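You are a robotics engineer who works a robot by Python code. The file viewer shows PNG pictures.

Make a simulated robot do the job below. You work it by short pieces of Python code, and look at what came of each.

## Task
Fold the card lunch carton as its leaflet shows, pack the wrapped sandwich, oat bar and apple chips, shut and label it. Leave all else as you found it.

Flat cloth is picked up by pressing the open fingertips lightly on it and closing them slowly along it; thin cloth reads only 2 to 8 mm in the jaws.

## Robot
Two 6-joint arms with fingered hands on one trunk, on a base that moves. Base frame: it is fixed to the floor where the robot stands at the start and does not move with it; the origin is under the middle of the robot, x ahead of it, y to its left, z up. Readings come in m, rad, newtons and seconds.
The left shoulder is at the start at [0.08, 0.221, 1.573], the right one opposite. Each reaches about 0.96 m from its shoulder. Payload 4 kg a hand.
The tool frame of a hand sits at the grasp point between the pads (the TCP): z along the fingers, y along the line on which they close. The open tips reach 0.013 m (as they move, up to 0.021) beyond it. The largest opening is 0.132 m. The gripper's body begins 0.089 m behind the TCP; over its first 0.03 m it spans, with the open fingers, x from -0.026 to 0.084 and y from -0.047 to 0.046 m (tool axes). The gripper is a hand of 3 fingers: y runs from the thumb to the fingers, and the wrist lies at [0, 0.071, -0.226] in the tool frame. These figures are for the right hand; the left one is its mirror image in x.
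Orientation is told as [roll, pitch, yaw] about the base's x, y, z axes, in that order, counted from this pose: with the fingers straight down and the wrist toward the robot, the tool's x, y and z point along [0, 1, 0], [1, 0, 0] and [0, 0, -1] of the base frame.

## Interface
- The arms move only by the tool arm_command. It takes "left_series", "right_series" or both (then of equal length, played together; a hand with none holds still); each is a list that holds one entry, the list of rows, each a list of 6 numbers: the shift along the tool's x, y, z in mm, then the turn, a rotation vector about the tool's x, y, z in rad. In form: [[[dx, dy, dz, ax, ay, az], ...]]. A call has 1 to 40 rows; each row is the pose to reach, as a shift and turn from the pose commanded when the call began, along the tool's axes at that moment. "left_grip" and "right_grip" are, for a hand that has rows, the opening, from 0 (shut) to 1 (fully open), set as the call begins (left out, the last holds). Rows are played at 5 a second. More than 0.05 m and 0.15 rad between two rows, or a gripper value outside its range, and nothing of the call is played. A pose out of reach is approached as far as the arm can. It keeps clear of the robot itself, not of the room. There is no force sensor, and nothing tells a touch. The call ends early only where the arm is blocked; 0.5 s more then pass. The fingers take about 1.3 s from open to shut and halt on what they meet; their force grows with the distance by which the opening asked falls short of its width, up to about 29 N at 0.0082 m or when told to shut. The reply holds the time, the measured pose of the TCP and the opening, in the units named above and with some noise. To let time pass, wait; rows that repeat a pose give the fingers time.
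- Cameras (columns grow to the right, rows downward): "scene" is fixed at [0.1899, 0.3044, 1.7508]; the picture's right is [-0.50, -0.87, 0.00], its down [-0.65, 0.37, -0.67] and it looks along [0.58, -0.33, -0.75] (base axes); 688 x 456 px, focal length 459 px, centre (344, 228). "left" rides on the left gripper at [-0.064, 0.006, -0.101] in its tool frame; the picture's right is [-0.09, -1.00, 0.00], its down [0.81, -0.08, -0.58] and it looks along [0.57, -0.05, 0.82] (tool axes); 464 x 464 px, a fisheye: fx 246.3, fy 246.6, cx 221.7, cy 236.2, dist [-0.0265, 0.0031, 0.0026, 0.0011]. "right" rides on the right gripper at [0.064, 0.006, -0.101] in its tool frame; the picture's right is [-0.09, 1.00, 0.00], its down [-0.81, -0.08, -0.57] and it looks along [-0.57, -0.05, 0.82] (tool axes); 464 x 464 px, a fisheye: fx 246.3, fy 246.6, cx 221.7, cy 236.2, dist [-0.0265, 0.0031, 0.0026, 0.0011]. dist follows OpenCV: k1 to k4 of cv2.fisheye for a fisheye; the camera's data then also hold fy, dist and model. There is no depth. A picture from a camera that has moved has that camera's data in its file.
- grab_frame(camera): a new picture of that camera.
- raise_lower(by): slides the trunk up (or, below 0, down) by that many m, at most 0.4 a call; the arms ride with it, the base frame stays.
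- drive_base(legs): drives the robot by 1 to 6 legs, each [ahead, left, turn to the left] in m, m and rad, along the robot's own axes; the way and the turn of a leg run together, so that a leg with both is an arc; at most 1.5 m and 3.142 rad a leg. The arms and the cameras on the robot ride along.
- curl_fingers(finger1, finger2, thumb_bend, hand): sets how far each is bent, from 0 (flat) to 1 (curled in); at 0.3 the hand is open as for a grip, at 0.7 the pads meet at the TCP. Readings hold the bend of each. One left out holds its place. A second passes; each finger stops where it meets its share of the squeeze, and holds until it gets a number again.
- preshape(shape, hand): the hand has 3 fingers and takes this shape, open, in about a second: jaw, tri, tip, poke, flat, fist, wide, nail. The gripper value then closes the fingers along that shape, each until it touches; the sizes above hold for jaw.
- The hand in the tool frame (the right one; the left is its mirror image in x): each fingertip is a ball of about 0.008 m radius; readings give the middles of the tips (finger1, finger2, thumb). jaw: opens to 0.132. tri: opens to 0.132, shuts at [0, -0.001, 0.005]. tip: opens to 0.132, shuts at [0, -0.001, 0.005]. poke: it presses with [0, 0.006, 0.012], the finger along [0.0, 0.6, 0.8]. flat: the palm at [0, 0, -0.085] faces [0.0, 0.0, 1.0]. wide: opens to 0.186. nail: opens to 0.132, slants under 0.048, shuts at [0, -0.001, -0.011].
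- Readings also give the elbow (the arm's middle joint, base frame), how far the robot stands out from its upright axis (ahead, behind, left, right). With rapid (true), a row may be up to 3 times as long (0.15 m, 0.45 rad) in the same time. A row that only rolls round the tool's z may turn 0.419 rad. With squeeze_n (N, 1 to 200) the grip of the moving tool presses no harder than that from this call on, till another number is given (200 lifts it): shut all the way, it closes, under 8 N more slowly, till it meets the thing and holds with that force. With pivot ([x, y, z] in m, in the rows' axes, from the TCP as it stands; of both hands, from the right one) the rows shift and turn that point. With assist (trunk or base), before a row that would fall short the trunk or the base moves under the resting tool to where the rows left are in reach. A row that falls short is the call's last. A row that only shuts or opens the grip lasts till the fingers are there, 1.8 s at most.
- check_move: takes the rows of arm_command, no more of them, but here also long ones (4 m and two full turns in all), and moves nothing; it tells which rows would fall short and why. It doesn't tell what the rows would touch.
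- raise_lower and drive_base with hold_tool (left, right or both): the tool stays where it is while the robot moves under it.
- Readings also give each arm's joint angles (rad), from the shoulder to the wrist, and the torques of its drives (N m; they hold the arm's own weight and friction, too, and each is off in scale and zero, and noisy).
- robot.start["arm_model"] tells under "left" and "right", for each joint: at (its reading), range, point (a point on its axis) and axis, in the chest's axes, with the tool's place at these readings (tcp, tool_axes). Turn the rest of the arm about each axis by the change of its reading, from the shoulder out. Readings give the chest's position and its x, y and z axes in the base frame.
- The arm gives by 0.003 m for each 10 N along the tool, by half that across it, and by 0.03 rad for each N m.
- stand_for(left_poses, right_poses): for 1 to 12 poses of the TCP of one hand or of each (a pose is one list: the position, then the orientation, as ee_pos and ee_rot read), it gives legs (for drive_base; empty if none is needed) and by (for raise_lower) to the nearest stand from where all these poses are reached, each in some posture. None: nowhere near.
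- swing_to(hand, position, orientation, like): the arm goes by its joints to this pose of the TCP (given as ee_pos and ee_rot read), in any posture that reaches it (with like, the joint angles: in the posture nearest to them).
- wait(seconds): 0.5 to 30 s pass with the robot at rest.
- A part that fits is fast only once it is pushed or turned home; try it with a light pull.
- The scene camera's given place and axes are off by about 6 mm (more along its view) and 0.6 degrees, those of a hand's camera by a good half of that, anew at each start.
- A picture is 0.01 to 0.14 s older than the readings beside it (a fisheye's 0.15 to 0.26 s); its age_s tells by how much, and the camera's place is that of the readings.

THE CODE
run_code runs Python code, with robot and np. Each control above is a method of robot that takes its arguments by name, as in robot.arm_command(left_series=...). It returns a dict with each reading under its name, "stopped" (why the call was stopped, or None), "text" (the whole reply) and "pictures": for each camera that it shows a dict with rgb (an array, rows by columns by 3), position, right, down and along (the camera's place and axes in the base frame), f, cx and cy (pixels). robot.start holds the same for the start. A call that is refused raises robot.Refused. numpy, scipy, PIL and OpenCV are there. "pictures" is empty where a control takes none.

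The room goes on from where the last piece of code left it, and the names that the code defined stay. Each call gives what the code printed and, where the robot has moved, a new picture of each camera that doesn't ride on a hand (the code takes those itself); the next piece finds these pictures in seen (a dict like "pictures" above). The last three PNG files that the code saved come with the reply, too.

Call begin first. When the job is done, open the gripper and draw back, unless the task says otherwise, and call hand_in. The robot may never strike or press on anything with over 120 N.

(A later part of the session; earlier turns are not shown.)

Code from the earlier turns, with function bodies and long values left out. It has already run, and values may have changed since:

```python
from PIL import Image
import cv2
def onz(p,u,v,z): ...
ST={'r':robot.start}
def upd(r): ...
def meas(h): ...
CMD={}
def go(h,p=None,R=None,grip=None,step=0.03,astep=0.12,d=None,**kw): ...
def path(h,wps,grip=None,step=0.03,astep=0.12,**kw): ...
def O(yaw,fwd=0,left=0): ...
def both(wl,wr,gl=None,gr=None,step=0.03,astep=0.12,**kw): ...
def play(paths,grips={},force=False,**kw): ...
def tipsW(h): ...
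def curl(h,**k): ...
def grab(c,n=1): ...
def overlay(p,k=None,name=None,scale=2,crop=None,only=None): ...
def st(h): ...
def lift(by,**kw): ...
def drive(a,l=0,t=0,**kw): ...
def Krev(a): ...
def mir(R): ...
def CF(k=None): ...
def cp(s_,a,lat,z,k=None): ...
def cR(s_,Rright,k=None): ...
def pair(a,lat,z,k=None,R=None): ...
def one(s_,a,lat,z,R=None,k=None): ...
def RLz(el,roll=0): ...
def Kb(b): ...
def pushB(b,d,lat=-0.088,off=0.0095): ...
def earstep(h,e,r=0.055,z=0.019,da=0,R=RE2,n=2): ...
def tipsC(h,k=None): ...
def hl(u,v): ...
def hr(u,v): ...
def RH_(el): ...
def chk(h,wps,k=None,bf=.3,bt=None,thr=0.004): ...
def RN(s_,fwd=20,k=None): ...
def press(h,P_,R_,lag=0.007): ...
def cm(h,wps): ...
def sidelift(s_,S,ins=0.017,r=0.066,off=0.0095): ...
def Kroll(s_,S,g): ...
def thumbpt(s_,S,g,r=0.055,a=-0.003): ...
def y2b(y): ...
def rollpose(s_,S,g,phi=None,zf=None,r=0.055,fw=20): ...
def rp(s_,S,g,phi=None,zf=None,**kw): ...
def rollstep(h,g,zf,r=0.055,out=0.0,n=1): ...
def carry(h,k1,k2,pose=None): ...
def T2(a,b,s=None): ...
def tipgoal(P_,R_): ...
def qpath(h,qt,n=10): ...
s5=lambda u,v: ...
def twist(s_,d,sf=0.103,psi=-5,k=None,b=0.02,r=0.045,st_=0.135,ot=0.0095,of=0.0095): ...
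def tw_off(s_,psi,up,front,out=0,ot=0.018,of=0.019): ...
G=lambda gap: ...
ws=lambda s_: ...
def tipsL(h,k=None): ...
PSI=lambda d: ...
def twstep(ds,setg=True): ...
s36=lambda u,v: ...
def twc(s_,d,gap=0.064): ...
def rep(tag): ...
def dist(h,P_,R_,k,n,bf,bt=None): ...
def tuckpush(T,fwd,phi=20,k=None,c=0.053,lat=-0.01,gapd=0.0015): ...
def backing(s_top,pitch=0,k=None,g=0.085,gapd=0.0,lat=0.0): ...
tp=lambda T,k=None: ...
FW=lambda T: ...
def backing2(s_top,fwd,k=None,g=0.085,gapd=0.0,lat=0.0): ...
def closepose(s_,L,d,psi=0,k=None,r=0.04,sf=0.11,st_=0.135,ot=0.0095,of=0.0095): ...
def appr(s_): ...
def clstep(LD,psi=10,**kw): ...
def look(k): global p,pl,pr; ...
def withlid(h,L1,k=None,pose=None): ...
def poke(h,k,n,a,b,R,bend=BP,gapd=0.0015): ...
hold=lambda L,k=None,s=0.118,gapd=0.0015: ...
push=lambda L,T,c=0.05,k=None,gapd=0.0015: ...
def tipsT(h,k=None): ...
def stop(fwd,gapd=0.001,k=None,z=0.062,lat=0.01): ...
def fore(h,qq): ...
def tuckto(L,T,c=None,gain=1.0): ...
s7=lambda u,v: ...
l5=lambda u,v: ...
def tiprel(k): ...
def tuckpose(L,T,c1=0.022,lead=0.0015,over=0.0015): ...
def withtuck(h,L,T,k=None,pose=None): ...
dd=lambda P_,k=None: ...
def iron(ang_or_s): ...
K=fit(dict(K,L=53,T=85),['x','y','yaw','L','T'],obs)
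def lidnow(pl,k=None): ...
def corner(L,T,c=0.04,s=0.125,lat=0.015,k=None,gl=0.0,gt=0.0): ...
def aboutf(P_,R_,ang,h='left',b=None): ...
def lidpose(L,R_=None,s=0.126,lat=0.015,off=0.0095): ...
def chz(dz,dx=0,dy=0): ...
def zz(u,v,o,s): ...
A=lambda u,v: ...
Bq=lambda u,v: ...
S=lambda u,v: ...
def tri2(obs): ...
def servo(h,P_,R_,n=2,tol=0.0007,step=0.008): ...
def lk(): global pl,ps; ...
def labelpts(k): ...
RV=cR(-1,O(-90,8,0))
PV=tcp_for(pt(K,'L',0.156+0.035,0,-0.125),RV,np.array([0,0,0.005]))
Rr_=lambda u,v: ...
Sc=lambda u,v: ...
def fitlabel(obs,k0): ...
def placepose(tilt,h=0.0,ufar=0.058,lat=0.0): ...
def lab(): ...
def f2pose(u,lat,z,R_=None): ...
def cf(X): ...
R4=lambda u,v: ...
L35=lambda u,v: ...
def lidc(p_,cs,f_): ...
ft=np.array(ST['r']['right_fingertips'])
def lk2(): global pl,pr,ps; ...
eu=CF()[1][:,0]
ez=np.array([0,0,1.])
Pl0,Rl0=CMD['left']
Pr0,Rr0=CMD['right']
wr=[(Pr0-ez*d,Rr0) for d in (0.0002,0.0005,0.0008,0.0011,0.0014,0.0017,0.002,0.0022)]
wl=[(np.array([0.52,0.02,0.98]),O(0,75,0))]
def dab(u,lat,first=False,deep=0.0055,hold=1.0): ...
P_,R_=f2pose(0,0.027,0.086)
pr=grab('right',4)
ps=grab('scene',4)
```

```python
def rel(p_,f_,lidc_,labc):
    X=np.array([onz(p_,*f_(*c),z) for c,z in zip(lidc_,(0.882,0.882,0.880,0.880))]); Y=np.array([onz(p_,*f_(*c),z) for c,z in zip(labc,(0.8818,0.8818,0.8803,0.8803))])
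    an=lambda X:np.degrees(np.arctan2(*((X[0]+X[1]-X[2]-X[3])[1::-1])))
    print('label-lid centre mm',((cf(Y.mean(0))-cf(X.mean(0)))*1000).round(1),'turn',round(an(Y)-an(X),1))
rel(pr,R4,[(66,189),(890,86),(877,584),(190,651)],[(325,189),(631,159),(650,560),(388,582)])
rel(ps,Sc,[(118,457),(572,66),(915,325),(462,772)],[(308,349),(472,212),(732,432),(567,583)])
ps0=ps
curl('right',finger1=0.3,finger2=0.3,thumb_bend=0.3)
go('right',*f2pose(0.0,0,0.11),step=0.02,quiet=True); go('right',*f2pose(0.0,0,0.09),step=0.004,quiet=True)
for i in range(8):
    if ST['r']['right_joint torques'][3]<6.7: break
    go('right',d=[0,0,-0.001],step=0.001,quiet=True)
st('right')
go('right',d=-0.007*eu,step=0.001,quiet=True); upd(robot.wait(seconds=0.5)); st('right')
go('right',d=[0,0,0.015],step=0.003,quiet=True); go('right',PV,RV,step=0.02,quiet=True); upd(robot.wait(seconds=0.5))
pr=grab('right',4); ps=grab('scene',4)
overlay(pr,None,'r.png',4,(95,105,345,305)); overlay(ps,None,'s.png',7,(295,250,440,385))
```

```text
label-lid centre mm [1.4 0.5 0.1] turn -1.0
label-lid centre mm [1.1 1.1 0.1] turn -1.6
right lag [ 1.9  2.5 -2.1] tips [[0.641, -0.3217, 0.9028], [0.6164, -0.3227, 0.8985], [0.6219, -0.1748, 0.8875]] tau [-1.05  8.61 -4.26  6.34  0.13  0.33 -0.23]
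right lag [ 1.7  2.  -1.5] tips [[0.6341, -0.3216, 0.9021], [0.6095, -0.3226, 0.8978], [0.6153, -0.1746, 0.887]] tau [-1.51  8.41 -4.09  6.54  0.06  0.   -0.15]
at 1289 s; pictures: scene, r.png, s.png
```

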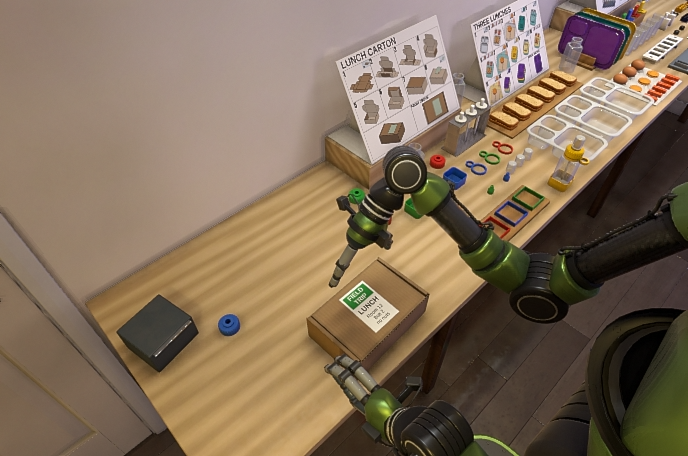

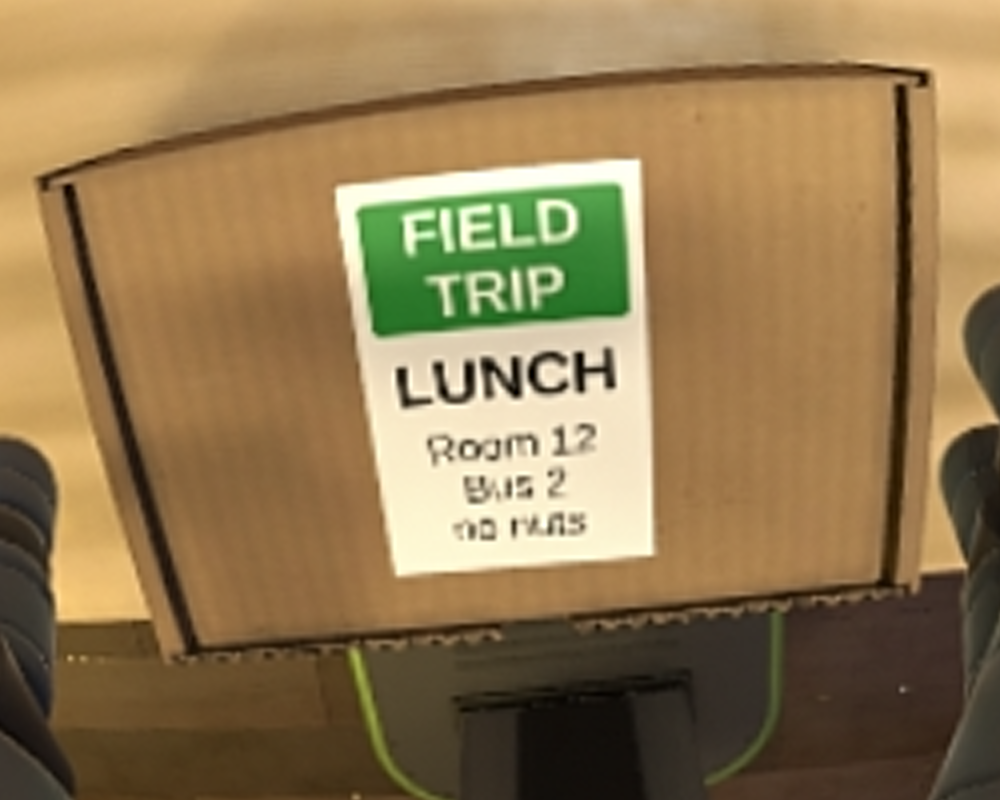

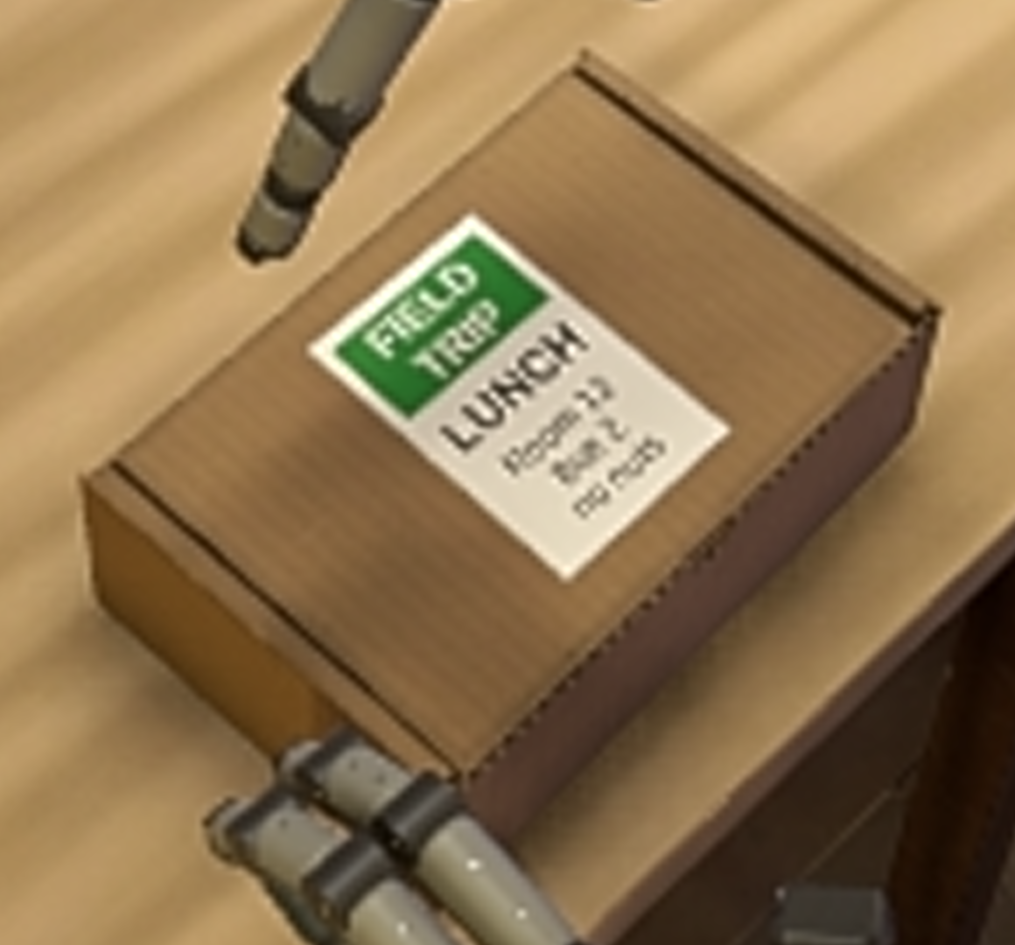

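```python
wr=[(CMD['right'][0]+[-0.03,-0.08,0.04],O(-90,25,0)),(np.array([0.56,-0.42,1.06]),O(-90,45,0))]
wl=[(np.array([0.53,0.12,1.05]),O(0,80,0))]
chk('right',wr,K,0.3,thr=0.04); chk('left',wl,K,0.6,0.7,thr=0.04)
both(wl,wr,quiet=True)
lift(0.15)
play({'left':[CMD['left']]*3,'right':[CMD['right']]*3},{'left':1.0,'right':1.0},quiet=True,squeeze_n=200)
upd(robot.wait(seconds=30))
ps=grab('scene',4)
s0=robot.start['pictures']['scene']['rgb']
Image.fromarray(np.vstack([cv2.resize(np.uint8(s0),None,fx=1.6,fy=1.6,interpolation=cv2.INTER_CUBIC),cv2.resize(ps['rgb'],None,fx=1.6,fy=1.6,interpolation=cv2.INTER_CUBIC)])).save('cmp.png')
overlay(ps,None,'s.png',7,(295,250,440,385))
print(meas('left')[0],meas('right')[0],ST['r']['left_grip_width'],ST['r']['right_grip_width'])
```

```text
right ik 0.0111 [ 0.44 -0.28  0.    2.57  0.94 -1.74  1.35] min q2 -0.28 {}
left ik 0.0 [ 0.49 -0.51  0.    2.53  0.35 -1.42 -0.51] min q2 -0.64 {}
IK fail right 0.0111 [ 0.44 -0.28  0.    2.57  0.94 -1.74  1.35]
Traceback (most recent call last):
  File "code237", line 4, in <module>
    both(wl,wr,quiet=True)
    ~~~~^^^^^^^^^^^^^^^^^^
  File "code13", line 15, in both
    return play({'left':interp(CMD['left'],wl,step,astep),'right':interp(CMD['right'],wr,step,astep)},{'left':gl,'right':gr},**kw)
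  File "code15", line 6, in play
    print('IK fail',h,round(e,4),Q[-1].round(2)); raise RuntimeError('ik')
                                                  ^^^^^^^^^^^^^^^^^^^^^^^^
RuntimeError: ik
at 1289 s; pictures: none, as the robot has not moved
```

```python
lift(0.15)
wr=[(np.array([0.60,-0.40,1.16]),O(-90,35,0))]
wl=[(np.array([0.55,0.12,1.16]),O(0,80,0))]
chk('right',wr,K,0.3,thr=0.04); chk('left',wl,K,0.6,0.7,thr=0.04)
both(wl,wr,quiet=True)
play({'left':[CMD['left']]*3,'right':[CMD['right']]*3},{'left':1.0,'right':1.0},quiet=True,squeeze_n=200)
upd(robot.wait(seconds=30))
ps=grab('scene',4)
s0=robot.start['pictures']['scene']['rgb']
Image.fromarray(np.vstack([cv2.resize(np.uint8(s0),None,fx=1.6,fy=1.6,interpolation=cv2.INTER_CUBIC),cv2.resize(ps['rgb'],None,fx=1.6,fy=1.6,interpolation=cv2.INTER_CUBIC)])).save('cmp.png')
overlay(ps,None,'s.png',7,(295,250,440,385))
print(meas('left')[0],meas('right')[0],ST['r']['left_grip_width'],ST['r']['right_grip_width'])
```

```text
chest [ 0.1123 -0.1985  1.5352] heading [0.153, -0.1685, 0.301]
right ik 0.0 [ 0.28 -0.14  0.    2.39  0.82 -1.74  1.5 ] min q2 -0.14 {}
left ik 0.0 [ 0.44 -0.49  0.    2.41  0.33 -1.3  -0.49] min q2 -0.63 {}
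{'left hand out of reach, approached as far as the arm can': "row 3 (row 3: the arm would meet the robot's body; short by 0.021 m and 0.017 rad)"}
[0.5346 0.0744 1.1466] [ 0.6358 -0.2584  1.1608] 0.1318 0.1316
at 1325 s; pictures: scene, cmp.png, s.png
```

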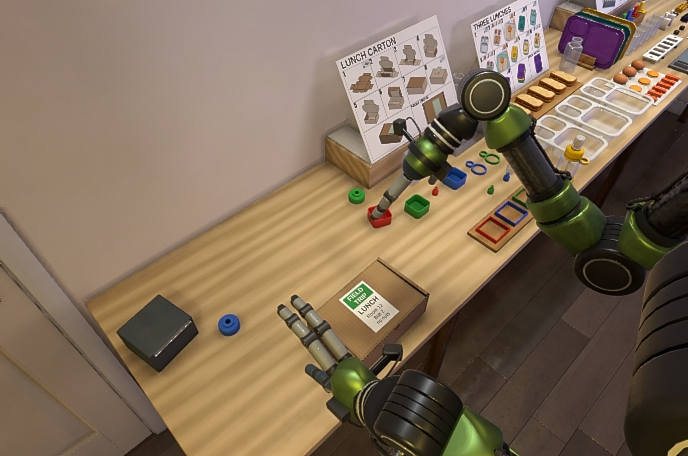

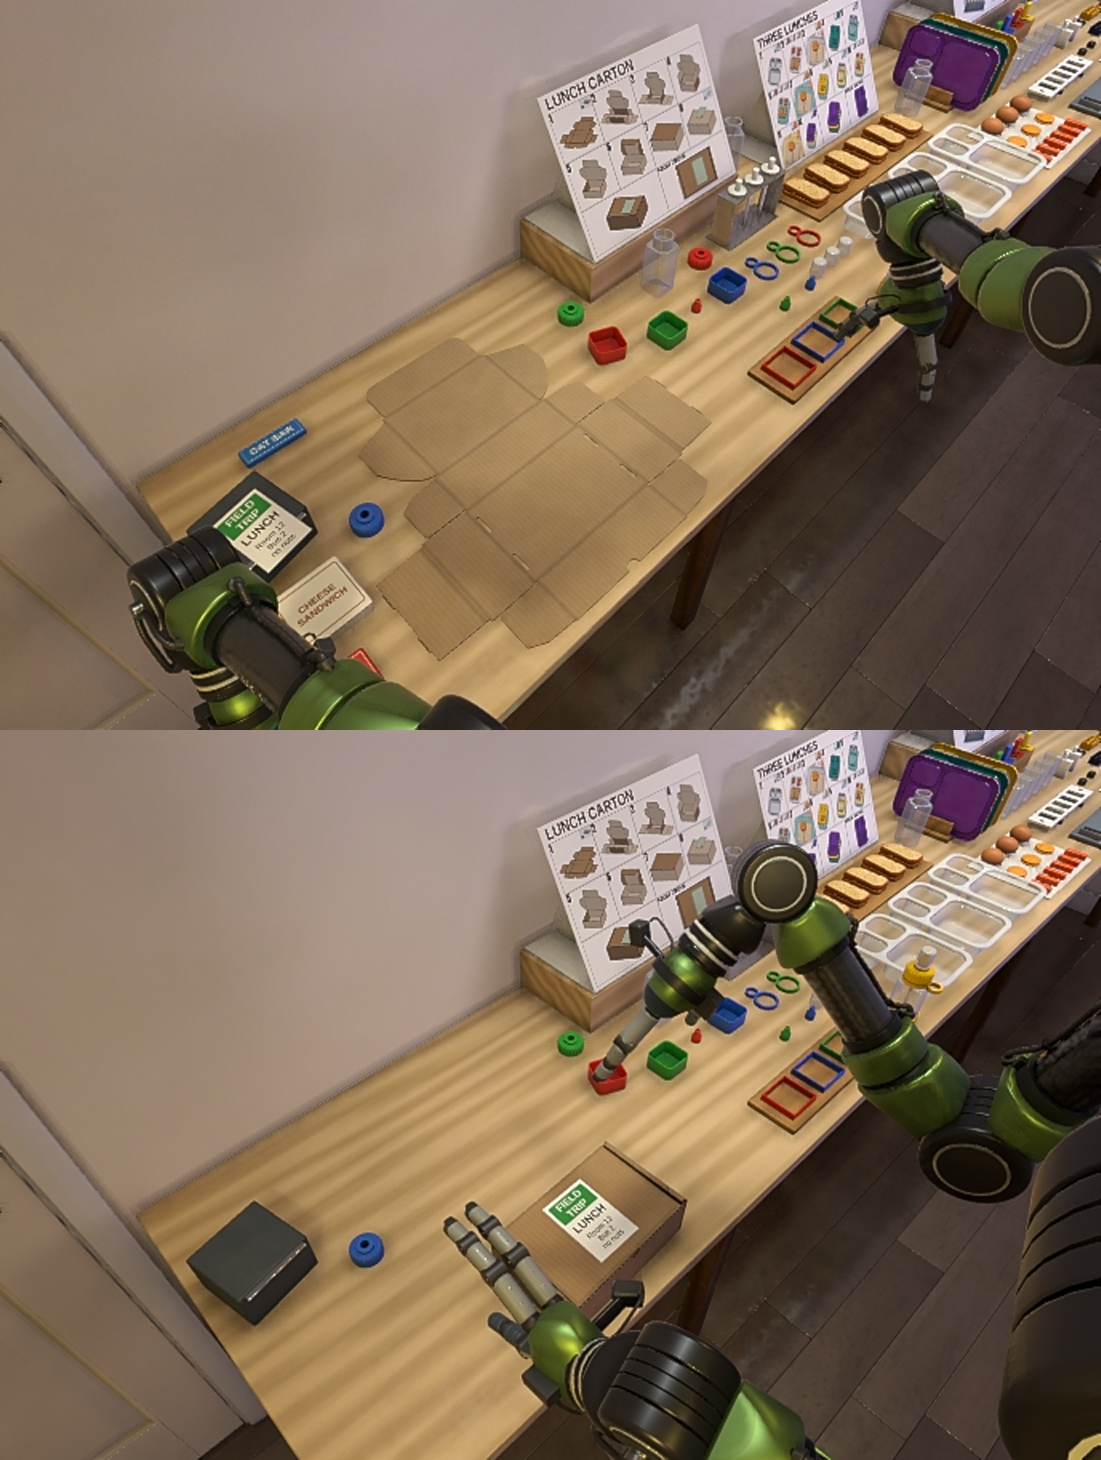

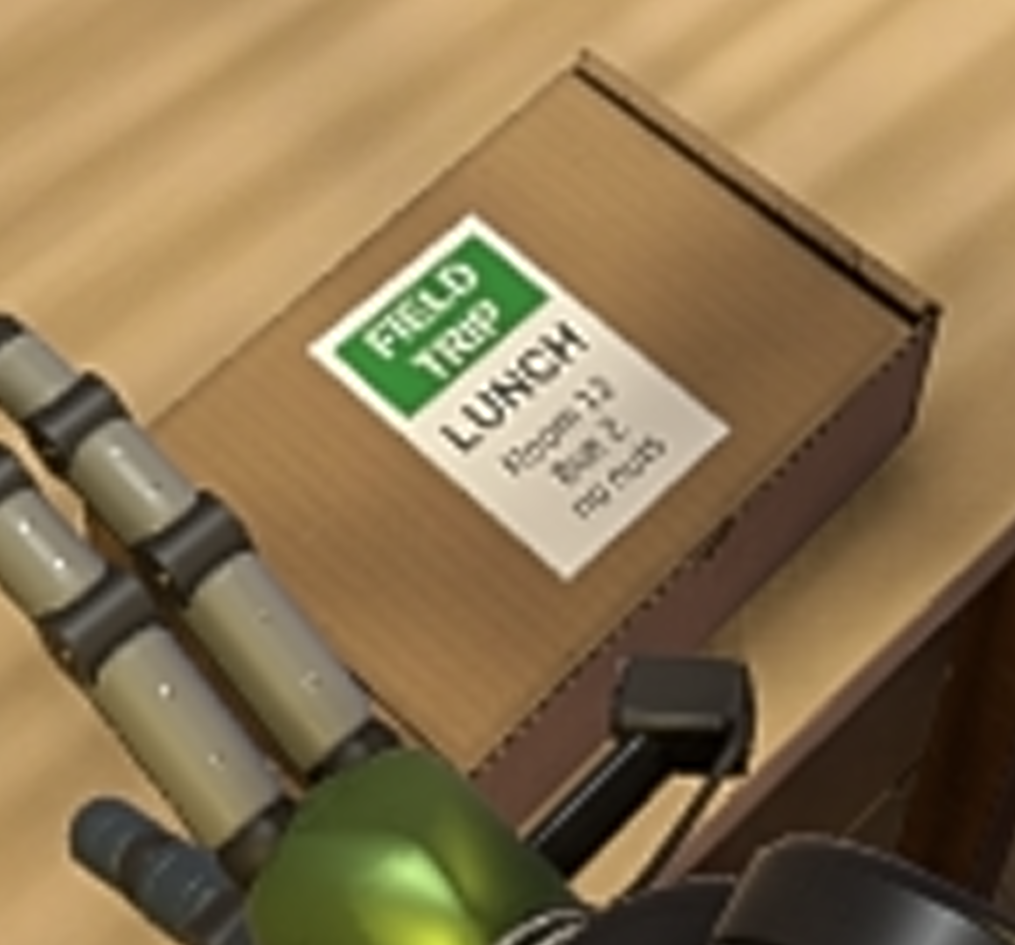

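```python
go('left',d=[0.06,0.02,0.0],quiet=True)
drive(-0.15,0,0)
upd(robot.wait(seconds=2))
ps=grab('scene',4); pr=grab('right',3)
overlay(ps,None,'s.png',7,(295,250,440,385)); overlay(pr,None,'r.png',2)
print(meas('left')[0],meas('right')[0])
```

```text
chest [-0.0332 -0.209   1.5358] heading [0.0059, -0.2134, 0.304]
[0.4427 0.0841 1.1481] [ 0.4837 -0.2689  1.1607]
at 1329 s; pictures: scene, s.png, r.png
```

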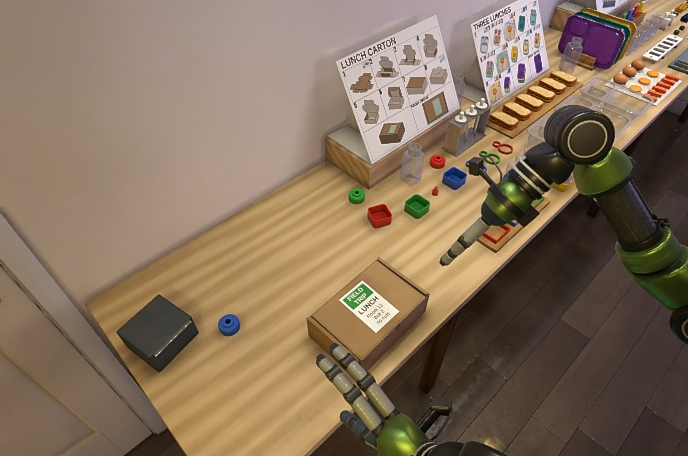

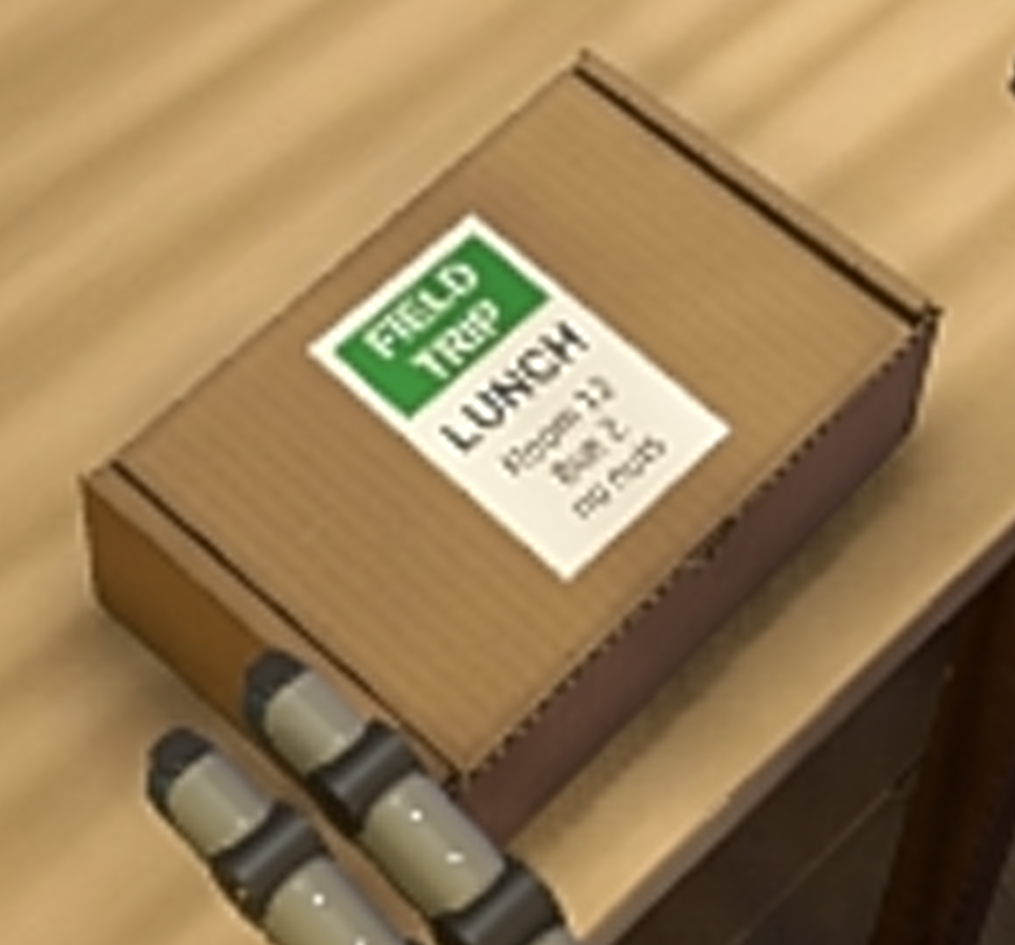

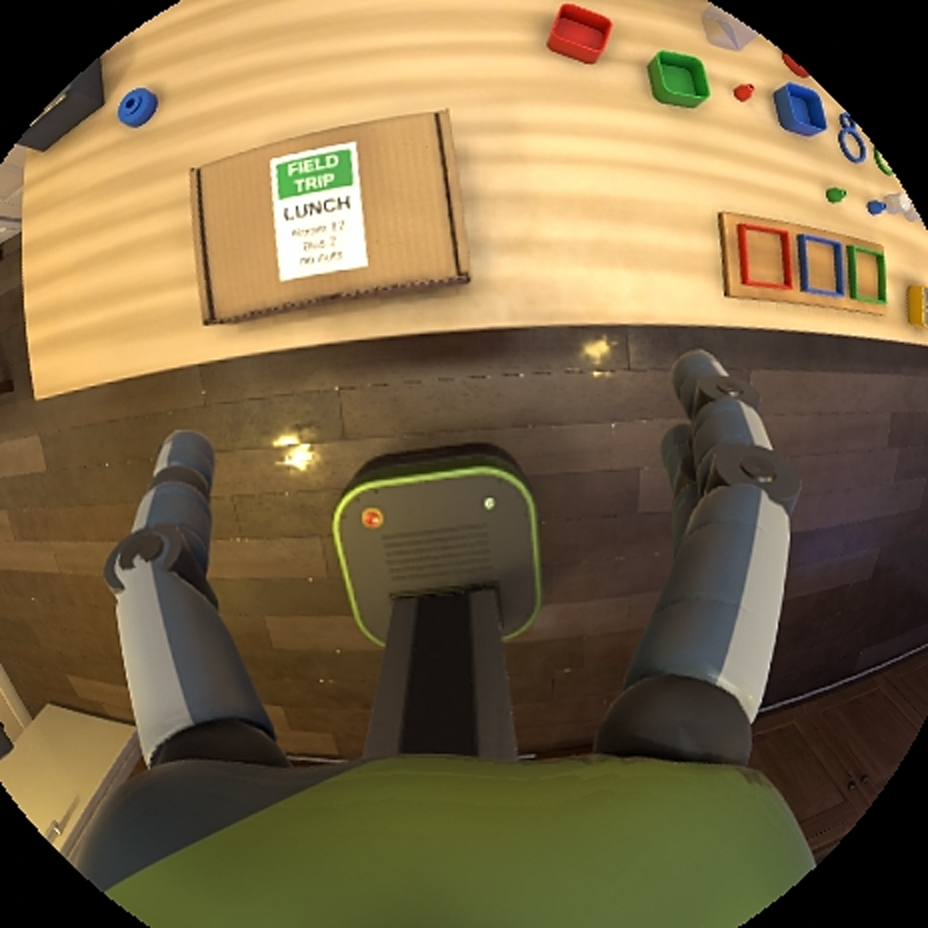

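Request:
hand_in()

```text
Handed in.
```

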